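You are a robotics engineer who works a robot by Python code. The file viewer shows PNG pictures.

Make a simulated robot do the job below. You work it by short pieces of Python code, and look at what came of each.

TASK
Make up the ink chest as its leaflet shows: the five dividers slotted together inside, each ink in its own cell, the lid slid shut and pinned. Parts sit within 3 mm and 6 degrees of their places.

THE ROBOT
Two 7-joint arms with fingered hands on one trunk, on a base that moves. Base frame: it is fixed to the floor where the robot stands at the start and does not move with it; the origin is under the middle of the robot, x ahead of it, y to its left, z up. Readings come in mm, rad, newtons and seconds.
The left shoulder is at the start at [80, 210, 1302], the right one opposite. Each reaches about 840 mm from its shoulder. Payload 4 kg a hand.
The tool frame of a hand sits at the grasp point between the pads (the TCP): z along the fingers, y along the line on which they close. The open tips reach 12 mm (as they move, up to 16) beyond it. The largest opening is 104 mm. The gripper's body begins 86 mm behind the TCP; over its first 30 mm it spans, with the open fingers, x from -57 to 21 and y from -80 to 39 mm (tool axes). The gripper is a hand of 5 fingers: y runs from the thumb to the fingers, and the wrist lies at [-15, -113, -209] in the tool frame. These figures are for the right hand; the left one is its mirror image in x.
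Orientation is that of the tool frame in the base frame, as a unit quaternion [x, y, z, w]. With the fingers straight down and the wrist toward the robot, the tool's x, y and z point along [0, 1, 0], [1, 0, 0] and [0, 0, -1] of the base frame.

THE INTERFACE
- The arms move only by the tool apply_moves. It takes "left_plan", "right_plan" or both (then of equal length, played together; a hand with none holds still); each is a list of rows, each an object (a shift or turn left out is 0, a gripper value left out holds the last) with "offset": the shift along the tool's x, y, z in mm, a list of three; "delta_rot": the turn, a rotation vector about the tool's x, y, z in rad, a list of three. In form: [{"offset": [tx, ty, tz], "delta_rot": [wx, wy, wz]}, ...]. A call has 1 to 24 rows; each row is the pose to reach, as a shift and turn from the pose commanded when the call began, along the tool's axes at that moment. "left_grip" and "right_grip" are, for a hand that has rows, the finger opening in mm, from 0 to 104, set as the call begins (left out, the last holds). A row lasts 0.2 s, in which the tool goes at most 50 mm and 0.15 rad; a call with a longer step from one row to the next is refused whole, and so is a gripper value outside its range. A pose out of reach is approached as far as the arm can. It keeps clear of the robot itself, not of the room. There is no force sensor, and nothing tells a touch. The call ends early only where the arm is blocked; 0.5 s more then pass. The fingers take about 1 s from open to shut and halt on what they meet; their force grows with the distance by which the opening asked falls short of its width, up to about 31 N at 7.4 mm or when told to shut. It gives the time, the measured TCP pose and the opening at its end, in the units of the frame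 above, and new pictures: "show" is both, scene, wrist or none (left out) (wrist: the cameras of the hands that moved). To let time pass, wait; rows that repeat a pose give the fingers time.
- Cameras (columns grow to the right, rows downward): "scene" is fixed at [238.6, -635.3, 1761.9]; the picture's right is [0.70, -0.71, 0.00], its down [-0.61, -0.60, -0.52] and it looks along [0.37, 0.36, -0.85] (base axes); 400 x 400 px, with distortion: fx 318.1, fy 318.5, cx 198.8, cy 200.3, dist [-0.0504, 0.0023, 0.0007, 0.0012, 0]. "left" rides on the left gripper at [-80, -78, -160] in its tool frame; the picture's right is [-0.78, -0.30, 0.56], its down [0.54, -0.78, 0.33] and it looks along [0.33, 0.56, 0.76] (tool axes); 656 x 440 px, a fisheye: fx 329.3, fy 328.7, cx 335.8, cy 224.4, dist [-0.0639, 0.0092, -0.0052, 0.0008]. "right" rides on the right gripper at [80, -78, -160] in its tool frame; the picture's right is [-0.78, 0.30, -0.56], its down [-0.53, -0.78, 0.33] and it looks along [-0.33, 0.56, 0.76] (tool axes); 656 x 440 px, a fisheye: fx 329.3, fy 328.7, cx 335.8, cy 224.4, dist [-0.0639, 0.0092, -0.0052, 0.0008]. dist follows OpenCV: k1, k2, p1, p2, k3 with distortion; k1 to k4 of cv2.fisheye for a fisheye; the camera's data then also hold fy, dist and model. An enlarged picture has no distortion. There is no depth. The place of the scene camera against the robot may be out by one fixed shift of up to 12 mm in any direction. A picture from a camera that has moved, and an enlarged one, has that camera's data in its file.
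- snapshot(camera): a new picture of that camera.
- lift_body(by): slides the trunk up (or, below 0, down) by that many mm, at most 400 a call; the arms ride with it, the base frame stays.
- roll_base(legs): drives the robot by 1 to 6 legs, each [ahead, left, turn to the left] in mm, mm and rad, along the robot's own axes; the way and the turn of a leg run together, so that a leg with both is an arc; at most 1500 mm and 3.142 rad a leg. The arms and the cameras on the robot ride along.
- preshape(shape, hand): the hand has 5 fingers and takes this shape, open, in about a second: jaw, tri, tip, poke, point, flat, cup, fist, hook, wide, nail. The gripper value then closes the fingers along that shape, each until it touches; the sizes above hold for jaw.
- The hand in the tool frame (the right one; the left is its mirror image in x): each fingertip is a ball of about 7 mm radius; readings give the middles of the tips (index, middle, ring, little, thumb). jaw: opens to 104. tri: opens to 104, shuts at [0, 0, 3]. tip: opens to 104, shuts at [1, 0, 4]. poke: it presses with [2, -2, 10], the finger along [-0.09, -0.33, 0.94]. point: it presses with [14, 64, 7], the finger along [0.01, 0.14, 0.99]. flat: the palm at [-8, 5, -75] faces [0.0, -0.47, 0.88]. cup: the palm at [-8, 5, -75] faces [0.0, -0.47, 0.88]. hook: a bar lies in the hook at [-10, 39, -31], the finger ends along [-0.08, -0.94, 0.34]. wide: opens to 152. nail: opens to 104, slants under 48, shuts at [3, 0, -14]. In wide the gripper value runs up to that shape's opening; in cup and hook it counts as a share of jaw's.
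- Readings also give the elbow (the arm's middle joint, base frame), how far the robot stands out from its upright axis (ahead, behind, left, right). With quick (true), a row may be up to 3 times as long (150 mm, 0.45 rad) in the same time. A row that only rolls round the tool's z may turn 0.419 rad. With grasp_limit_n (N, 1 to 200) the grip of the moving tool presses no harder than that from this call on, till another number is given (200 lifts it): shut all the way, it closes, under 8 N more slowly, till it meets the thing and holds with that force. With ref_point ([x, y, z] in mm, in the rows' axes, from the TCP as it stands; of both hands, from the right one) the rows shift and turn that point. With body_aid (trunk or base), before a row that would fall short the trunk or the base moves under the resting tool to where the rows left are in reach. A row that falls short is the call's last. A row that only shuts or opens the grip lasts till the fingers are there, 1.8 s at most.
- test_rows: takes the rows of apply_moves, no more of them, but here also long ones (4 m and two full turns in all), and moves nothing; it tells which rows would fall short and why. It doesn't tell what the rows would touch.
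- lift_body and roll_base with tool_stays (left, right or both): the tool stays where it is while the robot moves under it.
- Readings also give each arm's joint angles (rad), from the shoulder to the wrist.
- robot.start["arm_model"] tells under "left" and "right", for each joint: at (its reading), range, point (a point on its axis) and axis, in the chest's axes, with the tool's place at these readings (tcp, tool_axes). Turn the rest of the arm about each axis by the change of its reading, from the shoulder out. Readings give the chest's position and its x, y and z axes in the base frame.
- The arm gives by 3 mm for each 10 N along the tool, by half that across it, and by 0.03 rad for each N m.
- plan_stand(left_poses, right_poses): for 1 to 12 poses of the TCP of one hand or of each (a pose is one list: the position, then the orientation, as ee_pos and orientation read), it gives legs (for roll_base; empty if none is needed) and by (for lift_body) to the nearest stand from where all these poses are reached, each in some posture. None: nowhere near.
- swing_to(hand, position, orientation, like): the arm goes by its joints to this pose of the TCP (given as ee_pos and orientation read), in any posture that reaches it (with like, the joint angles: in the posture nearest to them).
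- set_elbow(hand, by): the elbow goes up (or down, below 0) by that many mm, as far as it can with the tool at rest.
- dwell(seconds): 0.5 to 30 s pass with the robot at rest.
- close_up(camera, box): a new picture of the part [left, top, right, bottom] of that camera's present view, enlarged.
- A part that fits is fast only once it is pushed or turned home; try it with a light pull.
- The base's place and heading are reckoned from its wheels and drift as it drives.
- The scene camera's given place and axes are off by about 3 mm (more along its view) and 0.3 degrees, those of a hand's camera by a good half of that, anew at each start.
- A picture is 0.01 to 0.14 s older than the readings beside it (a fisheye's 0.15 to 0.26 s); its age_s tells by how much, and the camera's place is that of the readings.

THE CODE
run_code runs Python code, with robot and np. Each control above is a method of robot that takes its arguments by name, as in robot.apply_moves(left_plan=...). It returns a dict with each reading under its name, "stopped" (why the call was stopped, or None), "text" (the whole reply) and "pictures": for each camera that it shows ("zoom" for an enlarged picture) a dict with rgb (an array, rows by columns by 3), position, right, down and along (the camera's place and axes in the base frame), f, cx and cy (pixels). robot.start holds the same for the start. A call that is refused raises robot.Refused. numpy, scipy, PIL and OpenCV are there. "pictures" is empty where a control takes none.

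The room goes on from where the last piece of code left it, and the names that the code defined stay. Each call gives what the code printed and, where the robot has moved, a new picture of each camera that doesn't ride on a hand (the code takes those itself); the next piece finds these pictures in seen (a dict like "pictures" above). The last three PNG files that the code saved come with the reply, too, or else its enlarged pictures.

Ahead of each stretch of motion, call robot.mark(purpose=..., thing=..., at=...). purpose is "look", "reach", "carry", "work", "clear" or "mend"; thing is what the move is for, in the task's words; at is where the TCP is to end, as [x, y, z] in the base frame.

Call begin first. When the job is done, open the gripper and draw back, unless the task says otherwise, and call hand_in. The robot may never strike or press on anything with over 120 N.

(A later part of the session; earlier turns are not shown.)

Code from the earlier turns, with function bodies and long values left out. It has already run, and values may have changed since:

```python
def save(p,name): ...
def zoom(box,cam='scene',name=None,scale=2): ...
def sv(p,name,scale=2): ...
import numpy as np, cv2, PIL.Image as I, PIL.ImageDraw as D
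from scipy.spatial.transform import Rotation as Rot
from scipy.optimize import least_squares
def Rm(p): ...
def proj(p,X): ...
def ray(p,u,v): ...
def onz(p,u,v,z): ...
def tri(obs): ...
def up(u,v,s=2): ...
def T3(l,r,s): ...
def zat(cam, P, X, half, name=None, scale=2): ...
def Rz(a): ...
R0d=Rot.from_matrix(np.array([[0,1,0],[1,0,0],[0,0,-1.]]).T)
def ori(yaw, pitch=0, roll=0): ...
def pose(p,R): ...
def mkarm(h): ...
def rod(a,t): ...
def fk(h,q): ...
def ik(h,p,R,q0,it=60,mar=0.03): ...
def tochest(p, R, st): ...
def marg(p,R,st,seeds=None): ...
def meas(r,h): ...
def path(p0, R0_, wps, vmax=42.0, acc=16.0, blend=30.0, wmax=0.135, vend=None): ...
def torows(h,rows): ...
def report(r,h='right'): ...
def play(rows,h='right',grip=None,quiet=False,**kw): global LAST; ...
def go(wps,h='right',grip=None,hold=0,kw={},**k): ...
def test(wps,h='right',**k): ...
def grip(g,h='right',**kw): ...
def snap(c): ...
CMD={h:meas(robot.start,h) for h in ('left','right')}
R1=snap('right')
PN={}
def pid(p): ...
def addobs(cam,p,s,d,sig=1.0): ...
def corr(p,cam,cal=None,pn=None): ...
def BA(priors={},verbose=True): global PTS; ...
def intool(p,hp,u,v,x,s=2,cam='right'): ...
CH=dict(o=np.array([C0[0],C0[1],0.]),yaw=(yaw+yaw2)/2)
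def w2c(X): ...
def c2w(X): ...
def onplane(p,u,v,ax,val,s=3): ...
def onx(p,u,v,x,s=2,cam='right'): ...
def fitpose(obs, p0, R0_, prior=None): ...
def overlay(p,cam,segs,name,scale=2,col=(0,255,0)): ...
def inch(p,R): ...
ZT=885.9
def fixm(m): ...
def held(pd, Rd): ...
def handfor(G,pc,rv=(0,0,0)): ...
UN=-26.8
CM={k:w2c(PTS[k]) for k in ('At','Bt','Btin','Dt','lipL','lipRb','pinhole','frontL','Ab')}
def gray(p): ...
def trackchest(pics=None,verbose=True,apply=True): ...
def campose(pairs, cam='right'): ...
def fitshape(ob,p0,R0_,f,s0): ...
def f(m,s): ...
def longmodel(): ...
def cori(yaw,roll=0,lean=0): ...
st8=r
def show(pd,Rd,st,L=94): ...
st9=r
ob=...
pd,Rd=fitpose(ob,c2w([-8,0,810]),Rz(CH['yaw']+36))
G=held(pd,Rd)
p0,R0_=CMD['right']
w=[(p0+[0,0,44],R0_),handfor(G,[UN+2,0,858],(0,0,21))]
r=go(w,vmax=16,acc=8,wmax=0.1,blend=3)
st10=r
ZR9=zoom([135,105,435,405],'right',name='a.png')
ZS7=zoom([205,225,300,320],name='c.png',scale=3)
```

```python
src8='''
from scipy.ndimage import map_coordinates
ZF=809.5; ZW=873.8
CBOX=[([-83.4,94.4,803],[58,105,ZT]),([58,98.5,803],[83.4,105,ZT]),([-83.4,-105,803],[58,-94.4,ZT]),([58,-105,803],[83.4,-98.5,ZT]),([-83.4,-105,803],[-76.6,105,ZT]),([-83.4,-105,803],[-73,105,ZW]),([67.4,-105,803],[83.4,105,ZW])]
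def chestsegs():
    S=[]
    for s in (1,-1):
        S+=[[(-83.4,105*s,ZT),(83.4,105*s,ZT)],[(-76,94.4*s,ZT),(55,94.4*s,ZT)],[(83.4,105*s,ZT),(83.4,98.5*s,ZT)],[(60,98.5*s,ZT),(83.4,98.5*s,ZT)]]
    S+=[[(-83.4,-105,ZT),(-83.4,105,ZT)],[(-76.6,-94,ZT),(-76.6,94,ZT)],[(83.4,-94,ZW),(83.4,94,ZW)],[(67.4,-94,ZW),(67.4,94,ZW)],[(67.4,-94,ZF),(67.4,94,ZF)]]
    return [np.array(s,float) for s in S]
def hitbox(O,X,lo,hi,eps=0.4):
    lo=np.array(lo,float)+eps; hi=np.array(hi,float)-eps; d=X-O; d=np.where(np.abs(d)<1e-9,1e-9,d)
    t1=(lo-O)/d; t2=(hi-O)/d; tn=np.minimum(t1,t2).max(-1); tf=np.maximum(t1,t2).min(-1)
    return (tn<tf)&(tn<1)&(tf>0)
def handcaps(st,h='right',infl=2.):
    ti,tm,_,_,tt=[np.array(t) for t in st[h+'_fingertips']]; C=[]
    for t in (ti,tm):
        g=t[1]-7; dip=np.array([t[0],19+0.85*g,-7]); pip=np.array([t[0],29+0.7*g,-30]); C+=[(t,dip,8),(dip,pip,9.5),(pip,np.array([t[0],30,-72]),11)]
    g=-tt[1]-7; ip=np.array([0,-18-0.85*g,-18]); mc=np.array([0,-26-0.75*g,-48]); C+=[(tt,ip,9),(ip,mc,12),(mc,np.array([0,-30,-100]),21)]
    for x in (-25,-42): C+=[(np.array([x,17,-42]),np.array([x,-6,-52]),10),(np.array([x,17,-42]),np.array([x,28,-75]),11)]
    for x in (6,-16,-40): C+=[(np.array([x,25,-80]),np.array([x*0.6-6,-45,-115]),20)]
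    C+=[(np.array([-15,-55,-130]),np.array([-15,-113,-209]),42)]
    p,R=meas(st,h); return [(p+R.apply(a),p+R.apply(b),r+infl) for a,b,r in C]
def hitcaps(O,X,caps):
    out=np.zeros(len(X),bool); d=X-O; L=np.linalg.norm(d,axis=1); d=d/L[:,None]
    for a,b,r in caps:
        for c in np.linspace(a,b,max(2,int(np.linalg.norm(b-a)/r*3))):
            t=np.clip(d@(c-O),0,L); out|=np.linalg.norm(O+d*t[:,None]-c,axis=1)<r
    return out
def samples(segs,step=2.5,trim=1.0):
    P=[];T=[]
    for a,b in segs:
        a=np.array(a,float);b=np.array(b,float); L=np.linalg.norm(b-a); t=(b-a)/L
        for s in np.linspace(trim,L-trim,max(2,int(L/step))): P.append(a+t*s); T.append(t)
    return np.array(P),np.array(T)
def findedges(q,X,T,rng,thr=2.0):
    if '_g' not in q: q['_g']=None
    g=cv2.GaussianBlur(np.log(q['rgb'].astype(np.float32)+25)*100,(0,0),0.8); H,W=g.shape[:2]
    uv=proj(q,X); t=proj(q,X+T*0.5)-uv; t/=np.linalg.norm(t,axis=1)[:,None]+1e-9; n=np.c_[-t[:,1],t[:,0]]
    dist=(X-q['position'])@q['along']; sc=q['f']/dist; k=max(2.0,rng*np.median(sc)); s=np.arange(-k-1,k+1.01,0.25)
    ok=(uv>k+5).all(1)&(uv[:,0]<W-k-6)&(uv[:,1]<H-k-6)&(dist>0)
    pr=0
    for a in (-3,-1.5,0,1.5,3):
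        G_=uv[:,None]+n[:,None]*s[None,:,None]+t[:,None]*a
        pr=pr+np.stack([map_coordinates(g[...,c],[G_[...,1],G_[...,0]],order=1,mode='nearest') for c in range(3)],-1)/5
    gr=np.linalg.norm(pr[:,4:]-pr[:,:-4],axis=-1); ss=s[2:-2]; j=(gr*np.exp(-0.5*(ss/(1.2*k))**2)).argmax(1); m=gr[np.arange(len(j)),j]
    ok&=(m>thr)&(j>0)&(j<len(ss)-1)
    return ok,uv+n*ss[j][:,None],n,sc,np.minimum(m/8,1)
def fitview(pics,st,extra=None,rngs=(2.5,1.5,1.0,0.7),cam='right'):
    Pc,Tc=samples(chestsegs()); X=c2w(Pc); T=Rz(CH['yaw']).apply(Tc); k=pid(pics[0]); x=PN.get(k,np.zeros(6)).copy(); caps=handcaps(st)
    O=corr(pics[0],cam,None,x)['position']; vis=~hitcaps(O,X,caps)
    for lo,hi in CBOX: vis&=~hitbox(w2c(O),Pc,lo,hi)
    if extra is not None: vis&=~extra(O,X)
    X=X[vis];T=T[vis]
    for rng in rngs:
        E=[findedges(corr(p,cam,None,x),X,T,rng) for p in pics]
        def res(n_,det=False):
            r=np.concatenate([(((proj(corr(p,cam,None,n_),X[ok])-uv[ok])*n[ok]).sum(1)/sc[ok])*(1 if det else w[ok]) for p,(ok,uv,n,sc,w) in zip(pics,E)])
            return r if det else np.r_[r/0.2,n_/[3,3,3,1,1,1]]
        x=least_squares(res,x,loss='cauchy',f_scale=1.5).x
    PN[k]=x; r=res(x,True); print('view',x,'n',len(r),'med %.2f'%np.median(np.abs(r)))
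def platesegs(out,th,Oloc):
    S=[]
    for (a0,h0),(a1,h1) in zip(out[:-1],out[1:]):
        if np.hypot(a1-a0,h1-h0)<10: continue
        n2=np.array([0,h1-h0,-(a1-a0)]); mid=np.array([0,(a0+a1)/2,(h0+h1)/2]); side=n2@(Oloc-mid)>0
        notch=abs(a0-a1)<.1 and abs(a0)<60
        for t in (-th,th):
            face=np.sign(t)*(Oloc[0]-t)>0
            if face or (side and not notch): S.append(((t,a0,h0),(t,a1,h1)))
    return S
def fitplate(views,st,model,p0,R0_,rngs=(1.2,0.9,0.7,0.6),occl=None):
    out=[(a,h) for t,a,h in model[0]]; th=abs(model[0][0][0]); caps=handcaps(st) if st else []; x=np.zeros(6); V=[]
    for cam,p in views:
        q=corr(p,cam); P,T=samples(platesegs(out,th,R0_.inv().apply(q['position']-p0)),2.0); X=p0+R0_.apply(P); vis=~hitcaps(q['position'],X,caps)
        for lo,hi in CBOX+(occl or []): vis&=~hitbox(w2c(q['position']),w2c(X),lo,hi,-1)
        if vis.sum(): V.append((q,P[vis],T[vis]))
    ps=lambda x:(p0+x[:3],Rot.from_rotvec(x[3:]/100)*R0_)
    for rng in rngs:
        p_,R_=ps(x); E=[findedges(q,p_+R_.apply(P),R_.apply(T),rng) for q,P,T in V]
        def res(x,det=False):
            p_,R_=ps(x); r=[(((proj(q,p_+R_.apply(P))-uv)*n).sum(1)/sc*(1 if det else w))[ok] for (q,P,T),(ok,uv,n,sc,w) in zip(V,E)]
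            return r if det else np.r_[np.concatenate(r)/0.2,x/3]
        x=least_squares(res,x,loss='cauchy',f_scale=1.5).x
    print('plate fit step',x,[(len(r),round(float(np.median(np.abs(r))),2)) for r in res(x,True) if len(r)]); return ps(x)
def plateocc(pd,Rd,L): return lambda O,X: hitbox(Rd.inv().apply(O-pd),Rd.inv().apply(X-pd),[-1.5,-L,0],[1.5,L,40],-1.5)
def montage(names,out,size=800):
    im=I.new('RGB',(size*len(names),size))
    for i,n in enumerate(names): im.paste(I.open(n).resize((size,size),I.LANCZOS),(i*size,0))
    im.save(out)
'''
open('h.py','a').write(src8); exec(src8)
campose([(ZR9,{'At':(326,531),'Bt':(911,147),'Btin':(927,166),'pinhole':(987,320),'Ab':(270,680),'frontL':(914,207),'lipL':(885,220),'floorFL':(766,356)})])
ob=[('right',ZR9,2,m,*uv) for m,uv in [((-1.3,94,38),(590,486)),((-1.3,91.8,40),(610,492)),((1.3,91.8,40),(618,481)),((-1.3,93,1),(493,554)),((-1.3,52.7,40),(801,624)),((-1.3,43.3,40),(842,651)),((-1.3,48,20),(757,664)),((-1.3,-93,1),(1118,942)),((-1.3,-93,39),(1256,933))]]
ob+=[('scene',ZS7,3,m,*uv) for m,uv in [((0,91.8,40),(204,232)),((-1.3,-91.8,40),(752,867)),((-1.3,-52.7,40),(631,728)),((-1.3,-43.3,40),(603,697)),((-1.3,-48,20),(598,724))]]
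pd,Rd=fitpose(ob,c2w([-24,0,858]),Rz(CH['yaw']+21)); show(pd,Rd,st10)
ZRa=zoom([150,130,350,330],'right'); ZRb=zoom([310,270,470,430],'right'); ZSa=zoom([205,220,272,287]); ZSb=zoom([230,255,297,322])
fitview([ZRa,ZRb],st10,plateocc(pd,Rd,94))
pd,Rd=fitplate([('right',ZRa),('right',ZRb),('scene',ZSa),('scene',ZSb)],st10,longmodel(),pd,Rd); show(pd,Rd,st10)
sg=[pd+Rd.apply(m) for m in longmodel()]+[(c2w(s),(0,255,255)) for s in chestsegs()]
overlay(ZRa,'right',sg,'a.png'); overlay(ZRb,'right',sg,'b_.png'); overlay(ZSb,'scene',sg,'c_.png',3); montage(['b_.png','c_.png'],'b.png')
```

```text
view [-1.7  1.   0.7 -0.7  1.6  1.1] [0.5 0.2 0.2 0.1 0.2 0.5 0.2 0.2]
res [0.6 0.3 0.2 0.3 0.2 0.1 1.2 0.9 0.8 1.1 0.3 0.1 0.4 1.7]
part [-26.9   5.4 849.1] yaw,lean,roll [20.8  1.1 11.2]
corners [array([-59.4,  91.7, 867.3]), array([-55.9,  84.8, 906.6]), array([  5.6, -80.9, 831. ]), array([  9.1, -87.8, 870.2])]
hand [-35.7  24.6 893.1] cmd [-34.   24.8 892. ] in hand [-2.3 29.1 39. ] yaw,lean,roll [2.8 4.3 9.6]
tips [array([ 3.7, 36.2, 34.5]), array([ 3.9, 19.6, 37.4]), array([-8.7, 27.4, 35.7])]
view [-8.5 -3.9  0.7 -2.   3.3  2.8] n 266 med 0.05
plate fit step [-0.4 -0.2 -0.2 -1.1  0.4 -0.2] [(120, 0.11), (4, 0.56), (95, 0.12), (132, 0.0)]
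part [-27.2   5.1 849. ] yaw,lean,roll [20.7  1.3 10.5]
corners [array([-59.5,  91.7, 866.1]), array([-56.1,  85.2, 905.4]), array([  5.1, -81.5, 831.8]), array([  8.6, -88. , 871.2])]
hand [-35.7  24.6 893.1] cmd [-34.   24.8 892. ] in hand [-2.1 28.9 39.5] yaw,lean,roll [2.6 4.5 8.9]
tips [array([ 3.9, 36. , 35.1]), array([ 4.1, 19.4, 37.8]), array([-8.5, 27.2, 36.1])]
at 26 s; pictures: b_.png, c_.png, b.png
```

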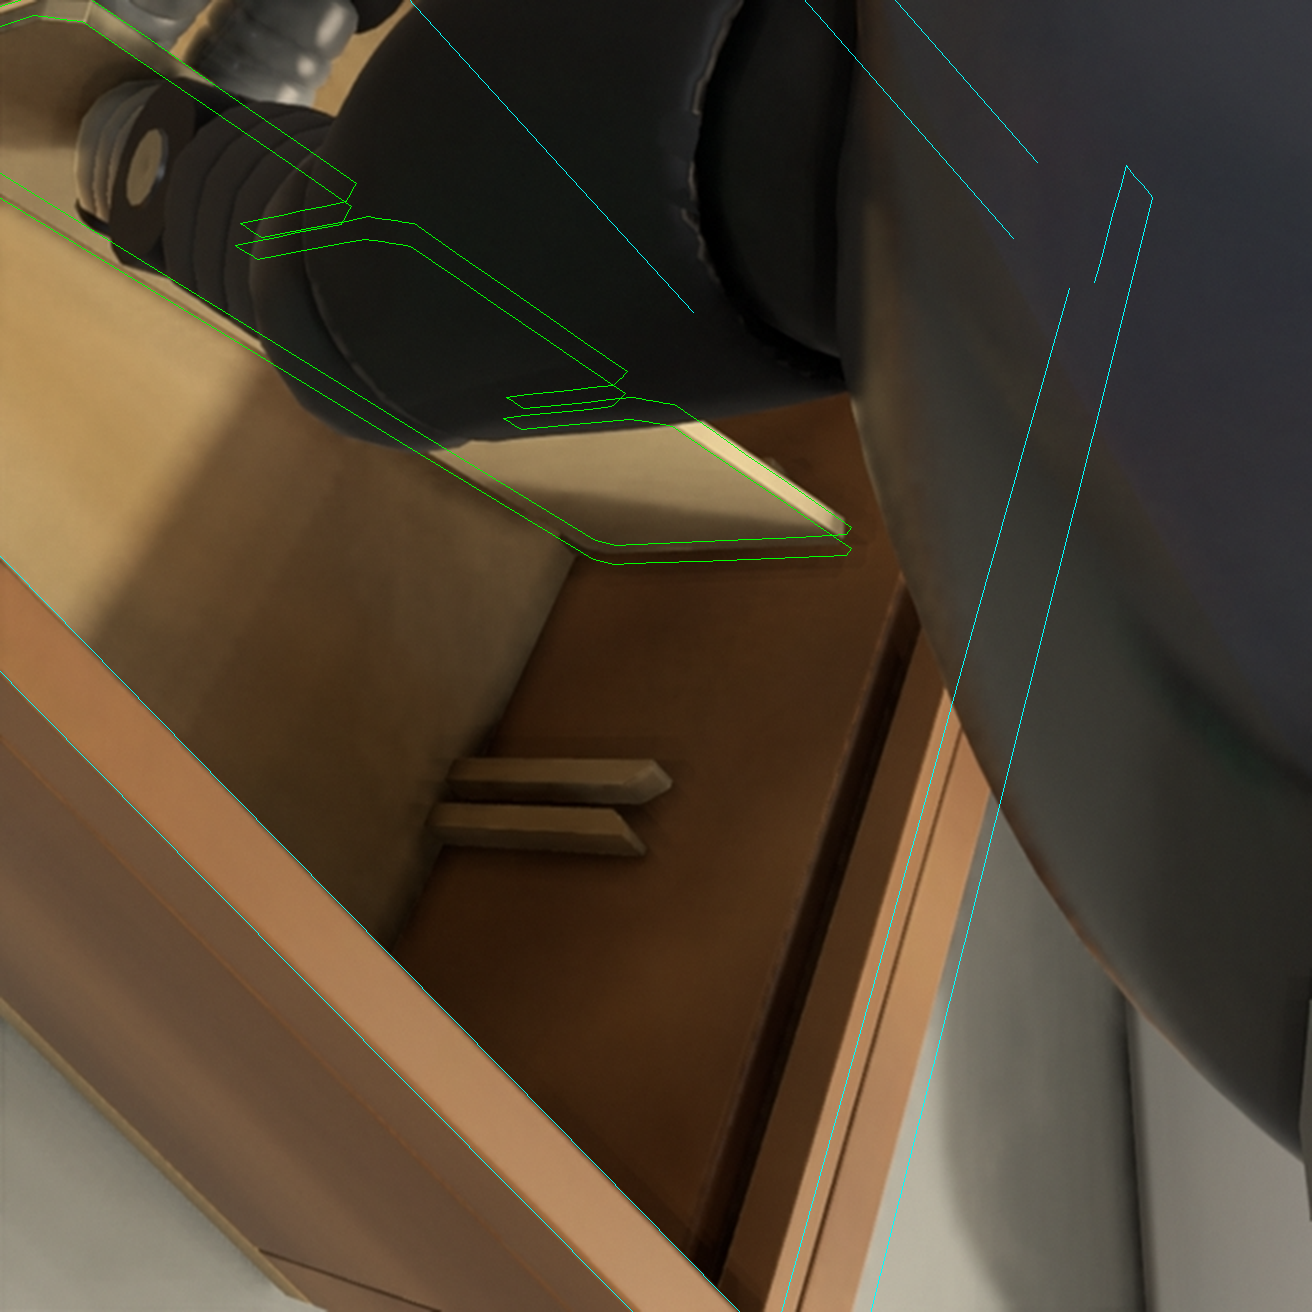

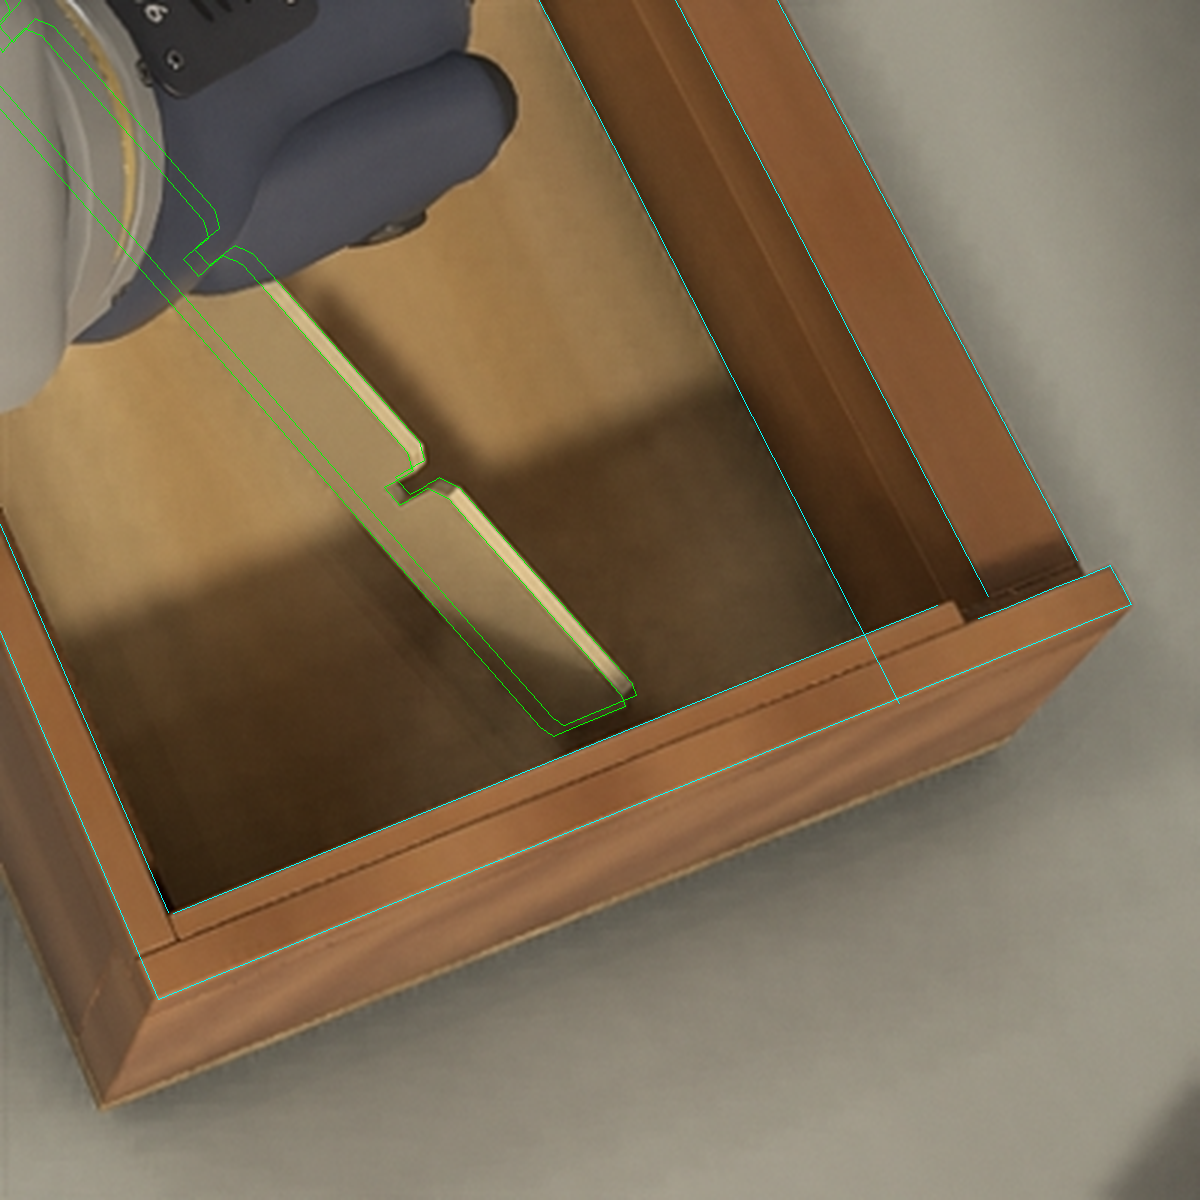

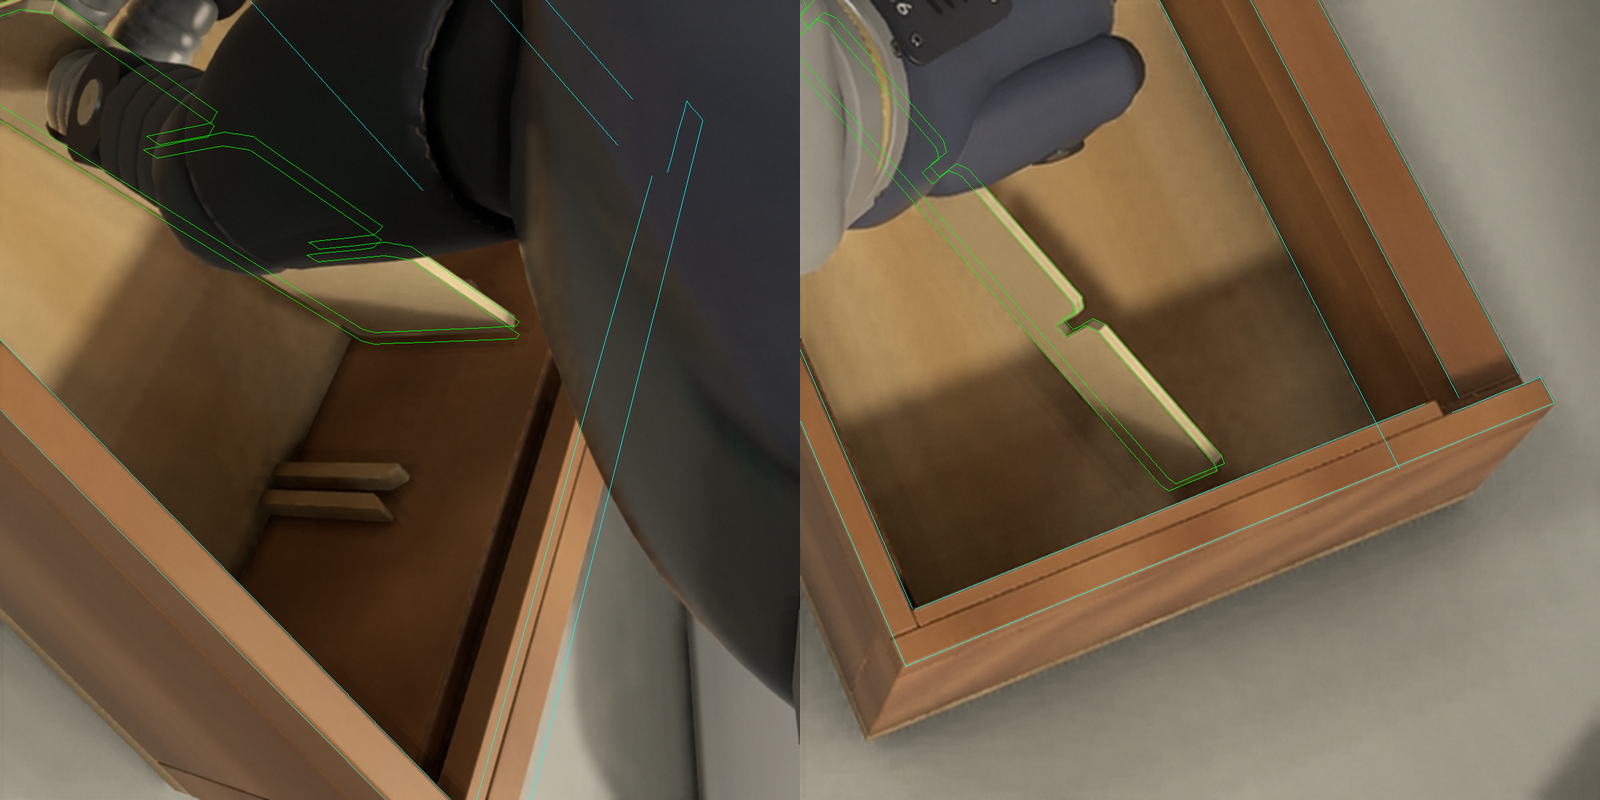

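```python
src9='''
from matplotlib.path import Path as _MP
''' if False else ''
HPOLY=np.array([(785,420),(795,365),(828,330),(885,328),(995,416),(1138,558),(1200,553),(1330,585),(1330,900),(953,900),(952,828),(910,798),(874,748),(862,680),(820,678),(720,690),(690,620),(715,560),(770,510),(830,495),(805,472)],np.float32)/2
HM=np.zeros((440,656),np.uint8); cv2.fillPoly(HM,[HPOLY.astype(np.int32)],1)
def hidden(cam,q,X,st):
    if st is None: return np.zeros(len(X),bool)
    caps=handcaps(st)
    if cam!='right': return hitcaps(q['position'],X,caps)
    raw=dict(q); raw.update({k:R1[k] for k in ('f','fy','cx','cy','dist','model')}); uv=np.round(proj(raw,X)).astype(int)
    m=HM[np.clip(uv[:,1],0,439),np.clip(uv[:,0],0,655)]>0
    return m|hitcaps(q['position'],X,caps[:8])
s=src8.replace("vis=~hitcaps(O,X,caps)","vis=~hidden(cam,corr(pics[0],cam,None,x),X,st)").replace("vis=~hitcaps(q['position'],X,caps)","vis=~hidden(cam,q,X,st)").replace("n_/[3,3,3,1,1,1]","n_/[1.5,1.5,1.5,.5,.5,.5]")
exec(s)
PN[pid(ZRa)]=np.zeros(6)
fitview([ZRa,ZRb],st10,plateocc(pd,Rd,94),rngs=(3,2,1.5,1,.7))
pd,Rd=fitplate([('right',ZRa),('right',ZRb),('scene',ZSa),('scene',ZSb)],st10,longmodel(),pd,Rd,rngs=(1.5,1.2,.9,.7)); show(pd,Rd,st10)
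def ovm(views,sg,name='a.png',size=750):
    im=I.new('RGB',(size*len(views),size))
    for i,(c,p) in enumerate(views):
        overlay(p,c,sg,'/tmp/o.png',2); im.paste(I.open('/tmp/o.png').resize((size,size),I.LANCZOS),(i*size,0))
    im.save(name)
sg=[pd+Rd.apply(m) for m in longmodel()]+[(c2w(s),(0,255,255)) for s in chestsegs()]
ovm([('right',ZRa),('right',ZRb)],sg)
```

```text
view [-3.6 -4.   3.4 -1.6  2.3  1.7] n 303 med 0.06
plate fit step [-0.6 -0.4  1.6 -0.7  0.  -0.1] [(120, 0.17), (39, 0.06), (94, 0.08), (132, 0.07)]
part [-27.6   4.5 850.6] yaw,lean,roll [20.6  1.3 10.1]
corners [array([-59.9,  91.2, 867.1]), array([-56.5,  85. , 906.4]), array([  4.7, -82.3, 834.2]), array([  8. , -88.5, 873.5])]
hand [-35.7  24.6 893.1] cmd [-34.   24.8 892. ] in hand [-1.5 28.7 38. ] yaw,lean,roll [2.6 4.5 8.5]
tips [array([ 4.5, 35.9, 33.7]), array([ 4.7, 19.3, 36.3]), array([-7.8, 27.1, 34.6])]
at 26 s; pictures: o.png, a.png
```

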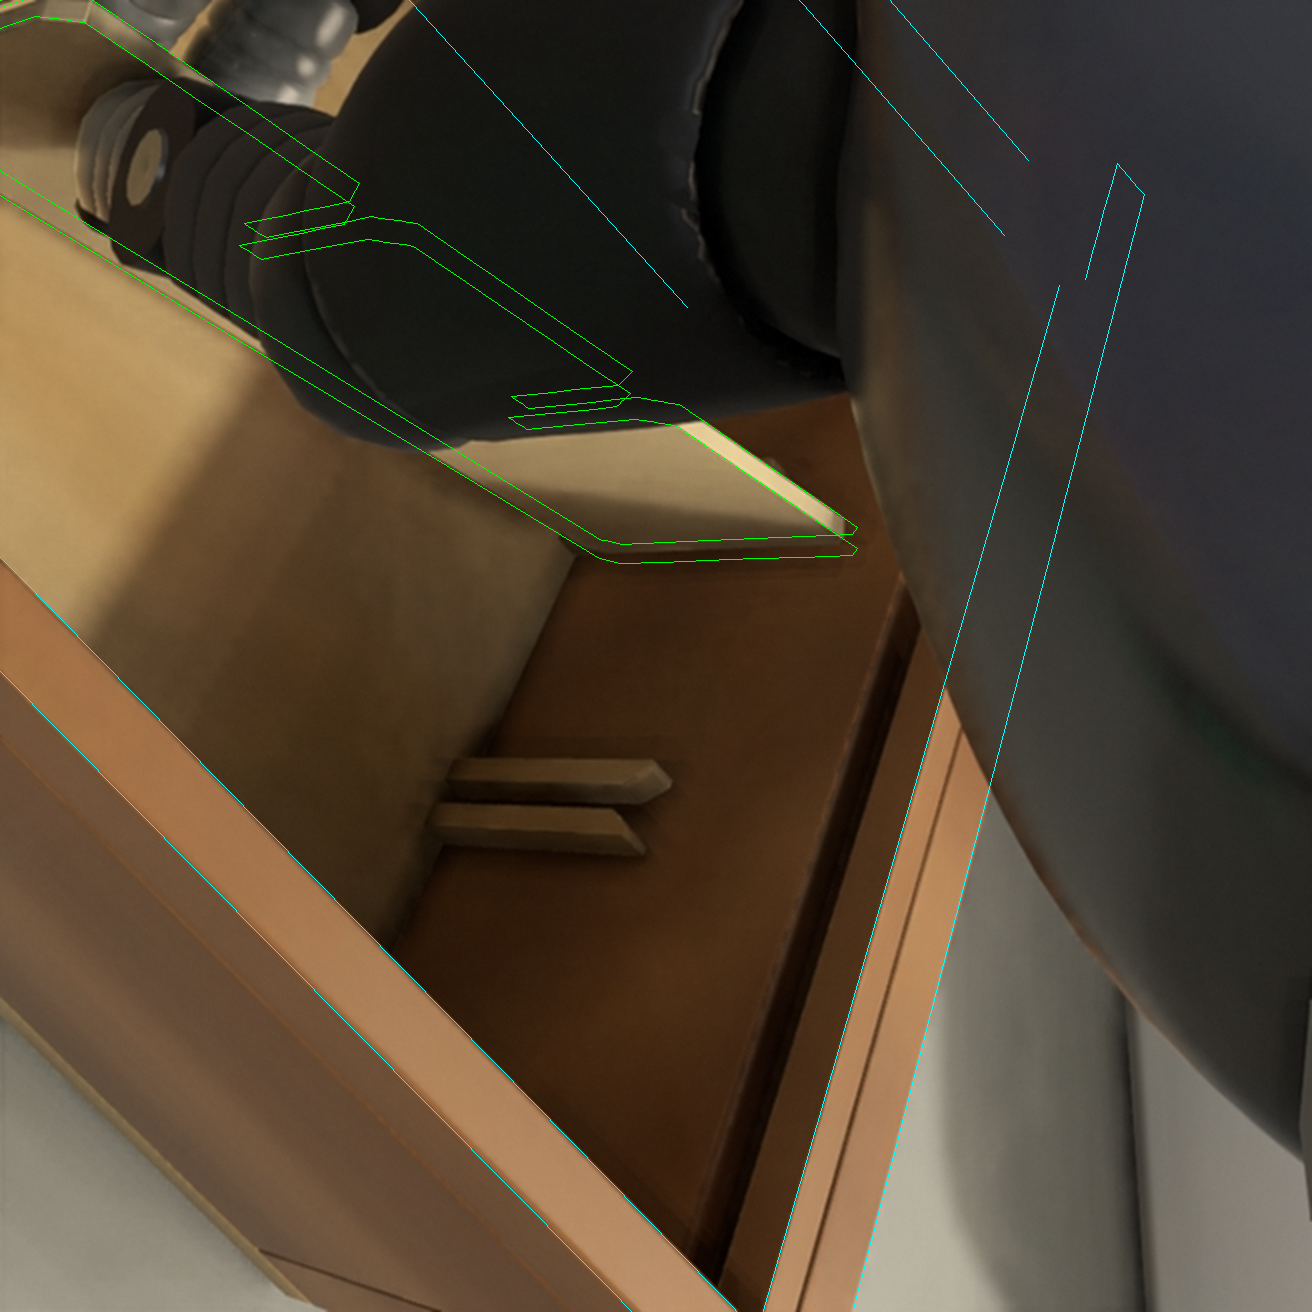

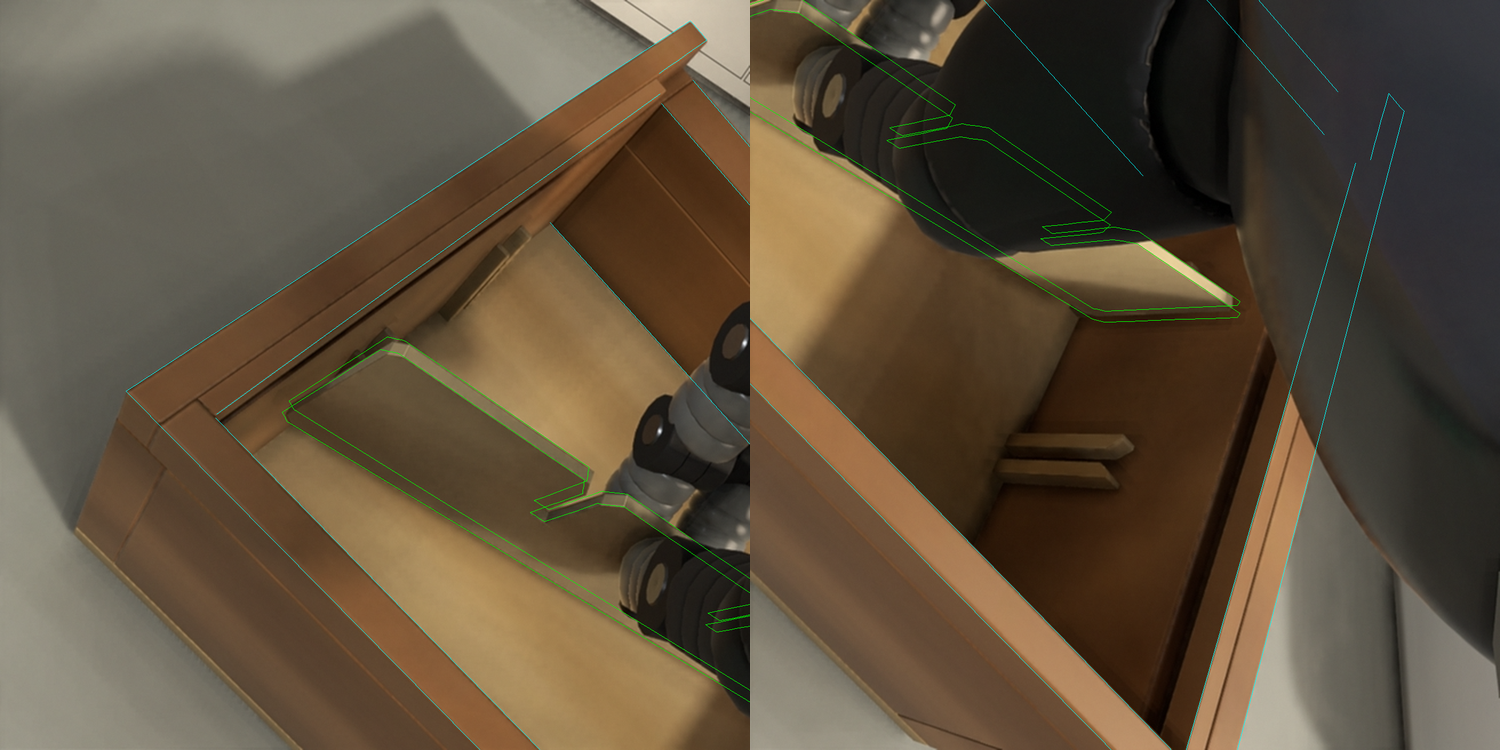

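```python
def ovm(views,sg,name='a.png',size=750):
    im=I.new('RGB',(size*len(views),size))
    for i,(c,p) in enumerate(views):
        overlay(p,c,sg,'/tmp/o.bmp',2); im.paste(I.open('/tmp/o.bmp').resize((size,size),I.LANCZOS),(i*size,0))
    im.save(name)
def edgeres(views,st,model,pd,Rd,rng=1.6):
    out=[(a,h) for t,a,h in model[0]]; th=abs(model[0][0][0])
    for cam,p in views:
        q=corr(p,cam); s=''
        for a,b in platesegs(out,th,Rd.inv().apply(q['position']-pd)):
            P,T=samples([(a,b)],1.5); X=pd+Rd.apply(P); vis=~hidden(cam,q,X,st)
            for lo,hi in CBOX: vis&=~hitbox(w2c(q['position']),w2c(X),lo,hi,-1)
            if vis.sum()<4: continue
            ok,uv,n,sc,w=findedges(q,X[vis],Rd.apply(T[vis]),rng)
            if ok.sum()<4: continue
            n2=np.array([0,b[2]-a[2],-(b[1]-a[1])]); n2=n2/np.linalg.norm(n2)
            dn=((proj(q,X[vis]+Rd.apply(n2))-proj(q,X[vis]))*n).sum(1)
            e=((uv-proj(q,X[vis]))*n).sum(1)/dn
            print(cam,np.round(a,0),np.round(b,0),'outward %.2f'%np.median(e[ok]),'px/mm %.1f'%np.median(abs(dn)),ok.sum())
V=[('right',ZRa),('right',ZRb),('scene',ZSa),('scene',ZSb)]
edgeres(V,st10,longmodel(),pd,Rd)
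```

```text
right [-1. 94.  2.] [-1. 94. 38.] outward 0.30 px/mm 4.8 24
right [ 1. 94.  2.] [ 1. 94. 38.] outward -0.86 px/mm 4.8 24
right [-1. 92. 40.] [-1. 53. 40.] outward -0.08 px/mm 2.9 26
right [ 1. 92. 40.] [ 1. 53. 40.] outward -0.02 px/mm 2.9 26
right [-1. 50. 36.] [-1. 50. 20.] outward 1.43 px/mm 3.4 10
right [-1. 46. 20.] [-1. 46. 36.] outward 2.03 px/mm 3.4 10
right [ -1. -92.   0.] [-1. 92.  0.] outward 0.29 px/mm 1.9 52
right [ -1. -53.  40.] [ -1. -92.  40.] outward 0.01 px/mm 2.2 20
right [  1. -53.  40.] [  1. -92.  40.] outward 0.09 px/mm 2.2 14
right [ -1. -94.  38.] [ -1. -94.   2.] outward -3.93 px/mm 1.4 24
right [ -1. -92.   0.] [-1. 92.  0.] outward -0.68 px/mm 2.1 17
scene [-1. 94.  2.] [-1. 94. 38.] outward -0.01 px/mm 2.0 20
scene [-1. 92. 40.] [-1. 53. 40.] outward 0.95 px/mm 0.7 4
scene [ 1. 92. 40.] [ 1. 53. 40.] outward 1.12 px/mm 0.7 5
scene [-1. -5. 40.] [ -1. -43.  40.] outward 0.19 px/mm 0.7 18
scene [ 1. -5. 40.] [  1. -43.  40.] outward 0.18 px/mm 0.7 17
scene [ -1. -46.  36.] [ -1. -46.  20.] outward 0.16 px/mm 2.2 10
scene [ -1. -50.  20.] [ -1. -50.  36.] outward 0.05 px/mm 2.2 10
scene [ -1. -53.  40.] [ -1. -92.  40.] outward -0.11 px/mm 0.7 6
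scene [  1. -53.  40.] [  1. -92.  40.] outward 0.23 px/mm 0.7 7
scene [ -1. -92.   0.] [-1. 92.  0.] outward 0.41 px/mm 0.7 25
scene [-1. -5. 40.] [ -1. -43.  40.] outward 0.13 px/mm 0.7 18
scene [ 1. -5. 40.] [  1. -43.  40.] outward 0.13 px/mm 0.7 17
scene [ -1. -46.  36.] [ -1. -46.  20.] outward 0.15 px/mm 2.1 10
scene [ -1. -50.  20.] [ -1. -50.  36.] outward 0.03 px/mm 2.1 10
scene [ -1. -53.  40.] [ -1. -92.  40.] outward -0.17 px/mm 0.7 25
scene [  1. -53.  40.] [  1. -92.  40.] outward -0.17 px/mm 0.7 26
scene [ -1. -94.  38.] [ -1. -94.   2.] outward -0.32 px/mm 2.1 24
scene [ -1. -92.   0.] [-1. 92.  0.] outward 0.35 px/mm 0.7 46
at 26 s; pictures: none, as the robot has not moved
```

```python
def measure_plate(st,model,G_,L,boxes=([150,130,350,330],[310,270,470,430]),sboxes=([205,220,272,287],[230,255,297,322]),rngs=(2.5,1.8,1.2,.9,.7),name='a.png',occl=None):
    # G_: hand pose (commanded) in the part's frame
    Rp=CMD['right'][1]*G_[1].inv(); pp=CMD['right'][0]-Rp.apply(G_[0])
    ZR=[zoom(b,'right') for b in boxes]; ZS=[zoom(b) for b in sboxes]; trackchest(ZS)
    PN[pid(ZR[0])]=np.zeros(6); fitview(ZR,st,plateocc(pp,Rp,L),rngs=(3,2,1.5,1,.7))
    V=[('right',z) for z in ZR]+[('scene',z) for z in ZS]
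    pp,Rp=fitplate(V,st,model,pp,Rp,rngs=rngs,occl=occl); show(pp,Rp,st,L)
    sg=[pp+Rp.apply(m) for m in model]+[(c2w(s),(0,255,255)) for s in chestsegs()]
    ovm(V[:2],sg,'a.png'); ovm(V[2:],sg,'b.png'); return pp,Rp,V
G=held(pd,Rd)
r=go([handfor(G,[UN,0,858],(0,0,20)),handfor(G,[UN,0,858],(0,0,14))],vmax=10,acc=6,wmax=0.07,blend=1); st11=r
pd,Rd,V=measure_plate(r,longmodel(),G,93.85)
```

```text
t 27.3 right pos [ 543.5 -485.   895.3] err [-1.2  1.5  0.2] rot err(mrad) [ 1.6  0.3 -3.8] gap 0.0 stopped None
chest [563.73, -525.26, -24.58] moved [0. 0.] -0.0 n 10 rms 0.06
view [-6.  -6.8  0.9  0.4  2.2  1.7] n 394 med 0.10
plate fit step [-0.9  0.4 -2.  -1.   6.5 -4.9] [(73, 0.23), (45, 0.41), (105, 0.1), (168, 0.11)]
part [-27.8  -0.  856. ] yaw,lean,roll [11.2  3.5 -1.4]
corners [array([-46.1,  92. , 853.8]), array([-43.9,  93.4, 893.7]), array([ -9.5, -92.1, 858.3]), array([ -7.3, -90.6, 898.2])]
hand [-35.1  28.2 895.3] cmd [-33.4  27.4 895.1] in hand [-4.1 28.2 39.8] yaw,lean,roll [0.3 8.3 7. ]
tips [array([ 2.5, 34.6, 36.3]), array([ 2.6, 19.1, 38.2]), array([-10.2,  26.3,  35.9])]
at 27 s; pictures: scene, a.png, b.png
```

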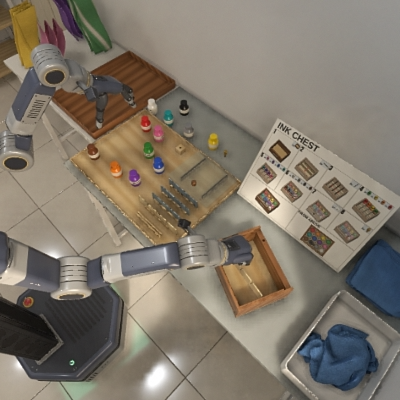

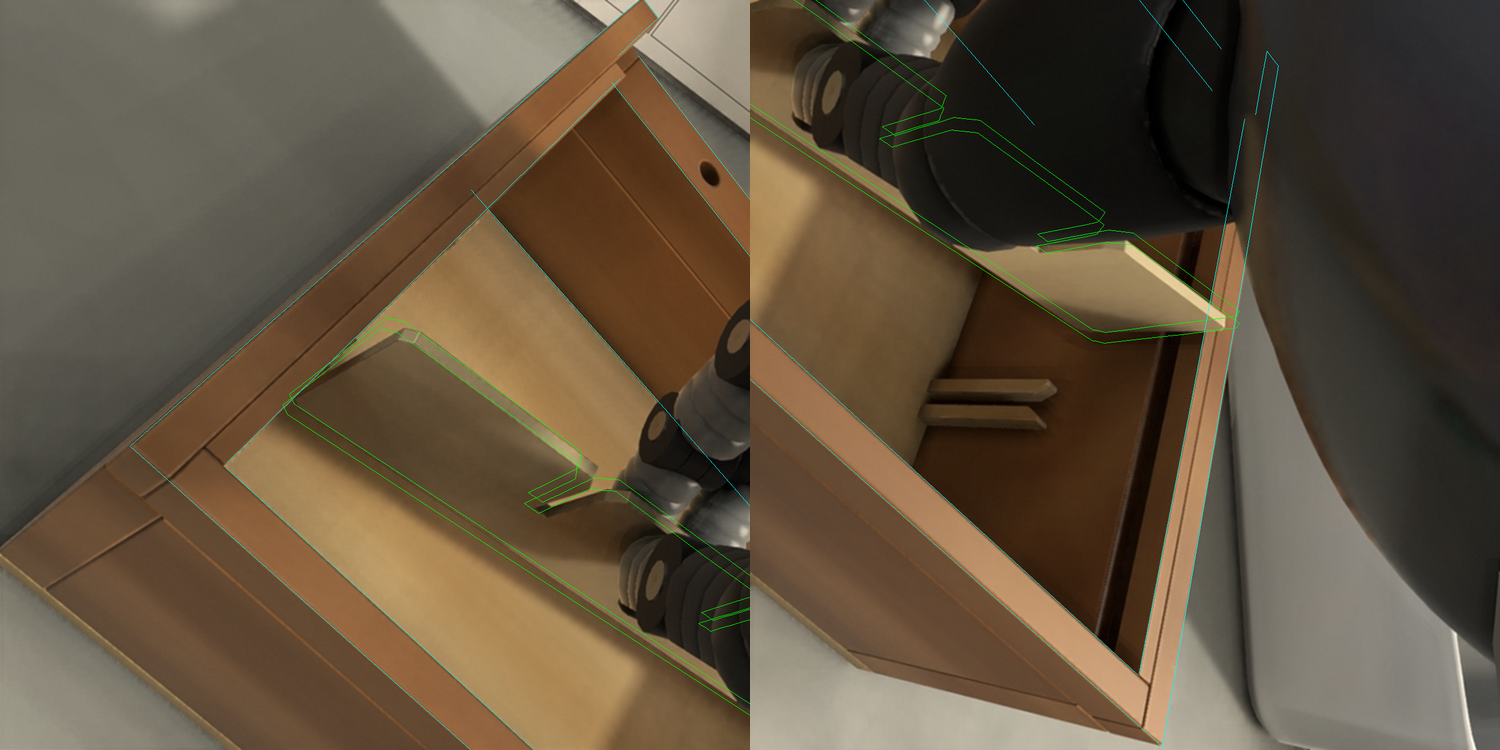

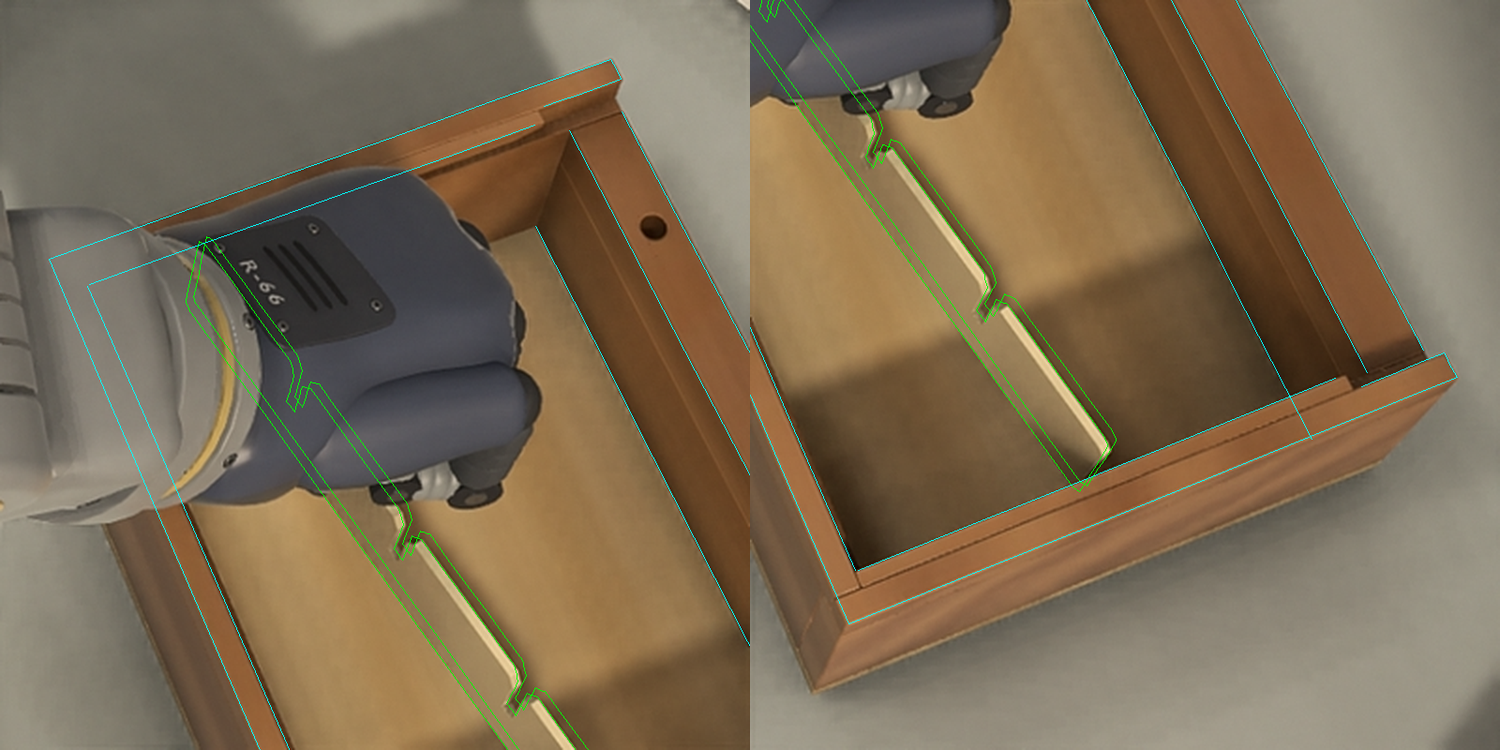

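```python
k=750/656; ks=750/400
ob=[('right',V[0][1],k,m,*uv) for m,uv in [((-1.3,93.85,38),(398,336)),((-1.3,91.8,40),(414,343)),((1.3,91.8,40),(421,333)),((-1.3,93,1),(293,402)),((-1.3,48,20),(540,510)),((-1.3,43.3,40),(626,502))]]
ob+=[('right',V[1][1],k,m,uv[0]-750,uv[1]) for m,uv in [((-1.3,-91.8,40),(1222,326)),((1.3,-91.8,40),(1224,316)),((-1.3,-52.7,40),(1124,250)),((-1.3,-48,20),(1038,250))]]
ob+=[('scene',V[3][1],ks,m,uv[0]-750,uv[1]) for m,uv in [((-1.3,-91.8,40),(1103,455)),((1.3,-91.8,40),(1109,450)),((-1.3,-52.7,40),(1002,313)),((-1.3,-4.7,40),(886,155))]]
pd,Rd=fitpose(ob,pd,Rd); show(pd,Rd,st11)
pd,Rd=fitplate(V,st11,longmodel(),pd,Rd,rngs=(1.,.8,.6)); show(pd,Rd,st11)
sg=[pd+Rd.apply(m) for m in longmodel()]
Zf=zoom([285,230,385,330],'right')
ovm([V[0],V[3]],sg,'a.png'); sv(Zf,'b.png',1.5)
print(st10['right_fingertips'],st11['right_fingertips'])
```

```text
res [0.4 0.1 0.5 0.2 0.3 0.5 0.6 0.3 0.9 0.9 1.5 1.8 0.8 1. ]
part [-27.    0.9 856.4] yaw,lean,roll [12.1 -0.7  2. ]
corners [array([-46.8,  92.8, 859.6]), array([-46.9,  91.3, 899.6]), array([ -7.3, -90.9, 853.2]), array([ -7.5, -92.4, 893.2])]
hand [-35.1  28.2 895.3] cmd [-33.4  27.4 895.1] in hand [-1.7 29.7 37.9] yaw,lean,roll [ 0.6  3.9 10.3]
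tips [array([ 4.7, 35.7, 33.6]), array([ 4.7, 20.4, 36.4]), array([-8.1, 27.8, 34.7])]
plate fit step [-1.8 -0.2  2.9 -1.7  0.9 -0.7] [(111, 0.12), (64, 0.22), (109, 0.1), (172, 0.1)]
part [-28.6   0.  859.3] yaw,lean,roll [11.7 -0.4  0.9]
corners [array([-47.7,  92. , 860.8]), array([-47.9,  91.4, 900.8]), array([ -9.5, -92. , 857.8]), array([ -9.7, -92.7, 897.8])]
hand [-35.1  28.2 895.3] cmd [-33.4  27.4 895.1] in hand [-0.4 29.5 35.6] yaw,lean,roll [0.3 4.3 9.2]
tips [array([ 6. , 35.7, 31.4]), array([ 6.1, 20.3, 33.9]), array([-6.8, 27.6, 32.2])]
[[8.0, 5.3, 3.7], [-8.8, 6.3, 3.6], [-25.2, -5.3, -65.8], [-37.4, -5.4, -70.8], [-1.4, -6.6, 3.1]] [[6.8, 6.1, 3.6], [-8.8, 6.3, 3.6], [-25.2, -5.3, -65.8], [-37.4, -5.4, -70.8], [-1.4, -6.6, 3.1]]
at 27 s; pictures: a.png, b.png
```

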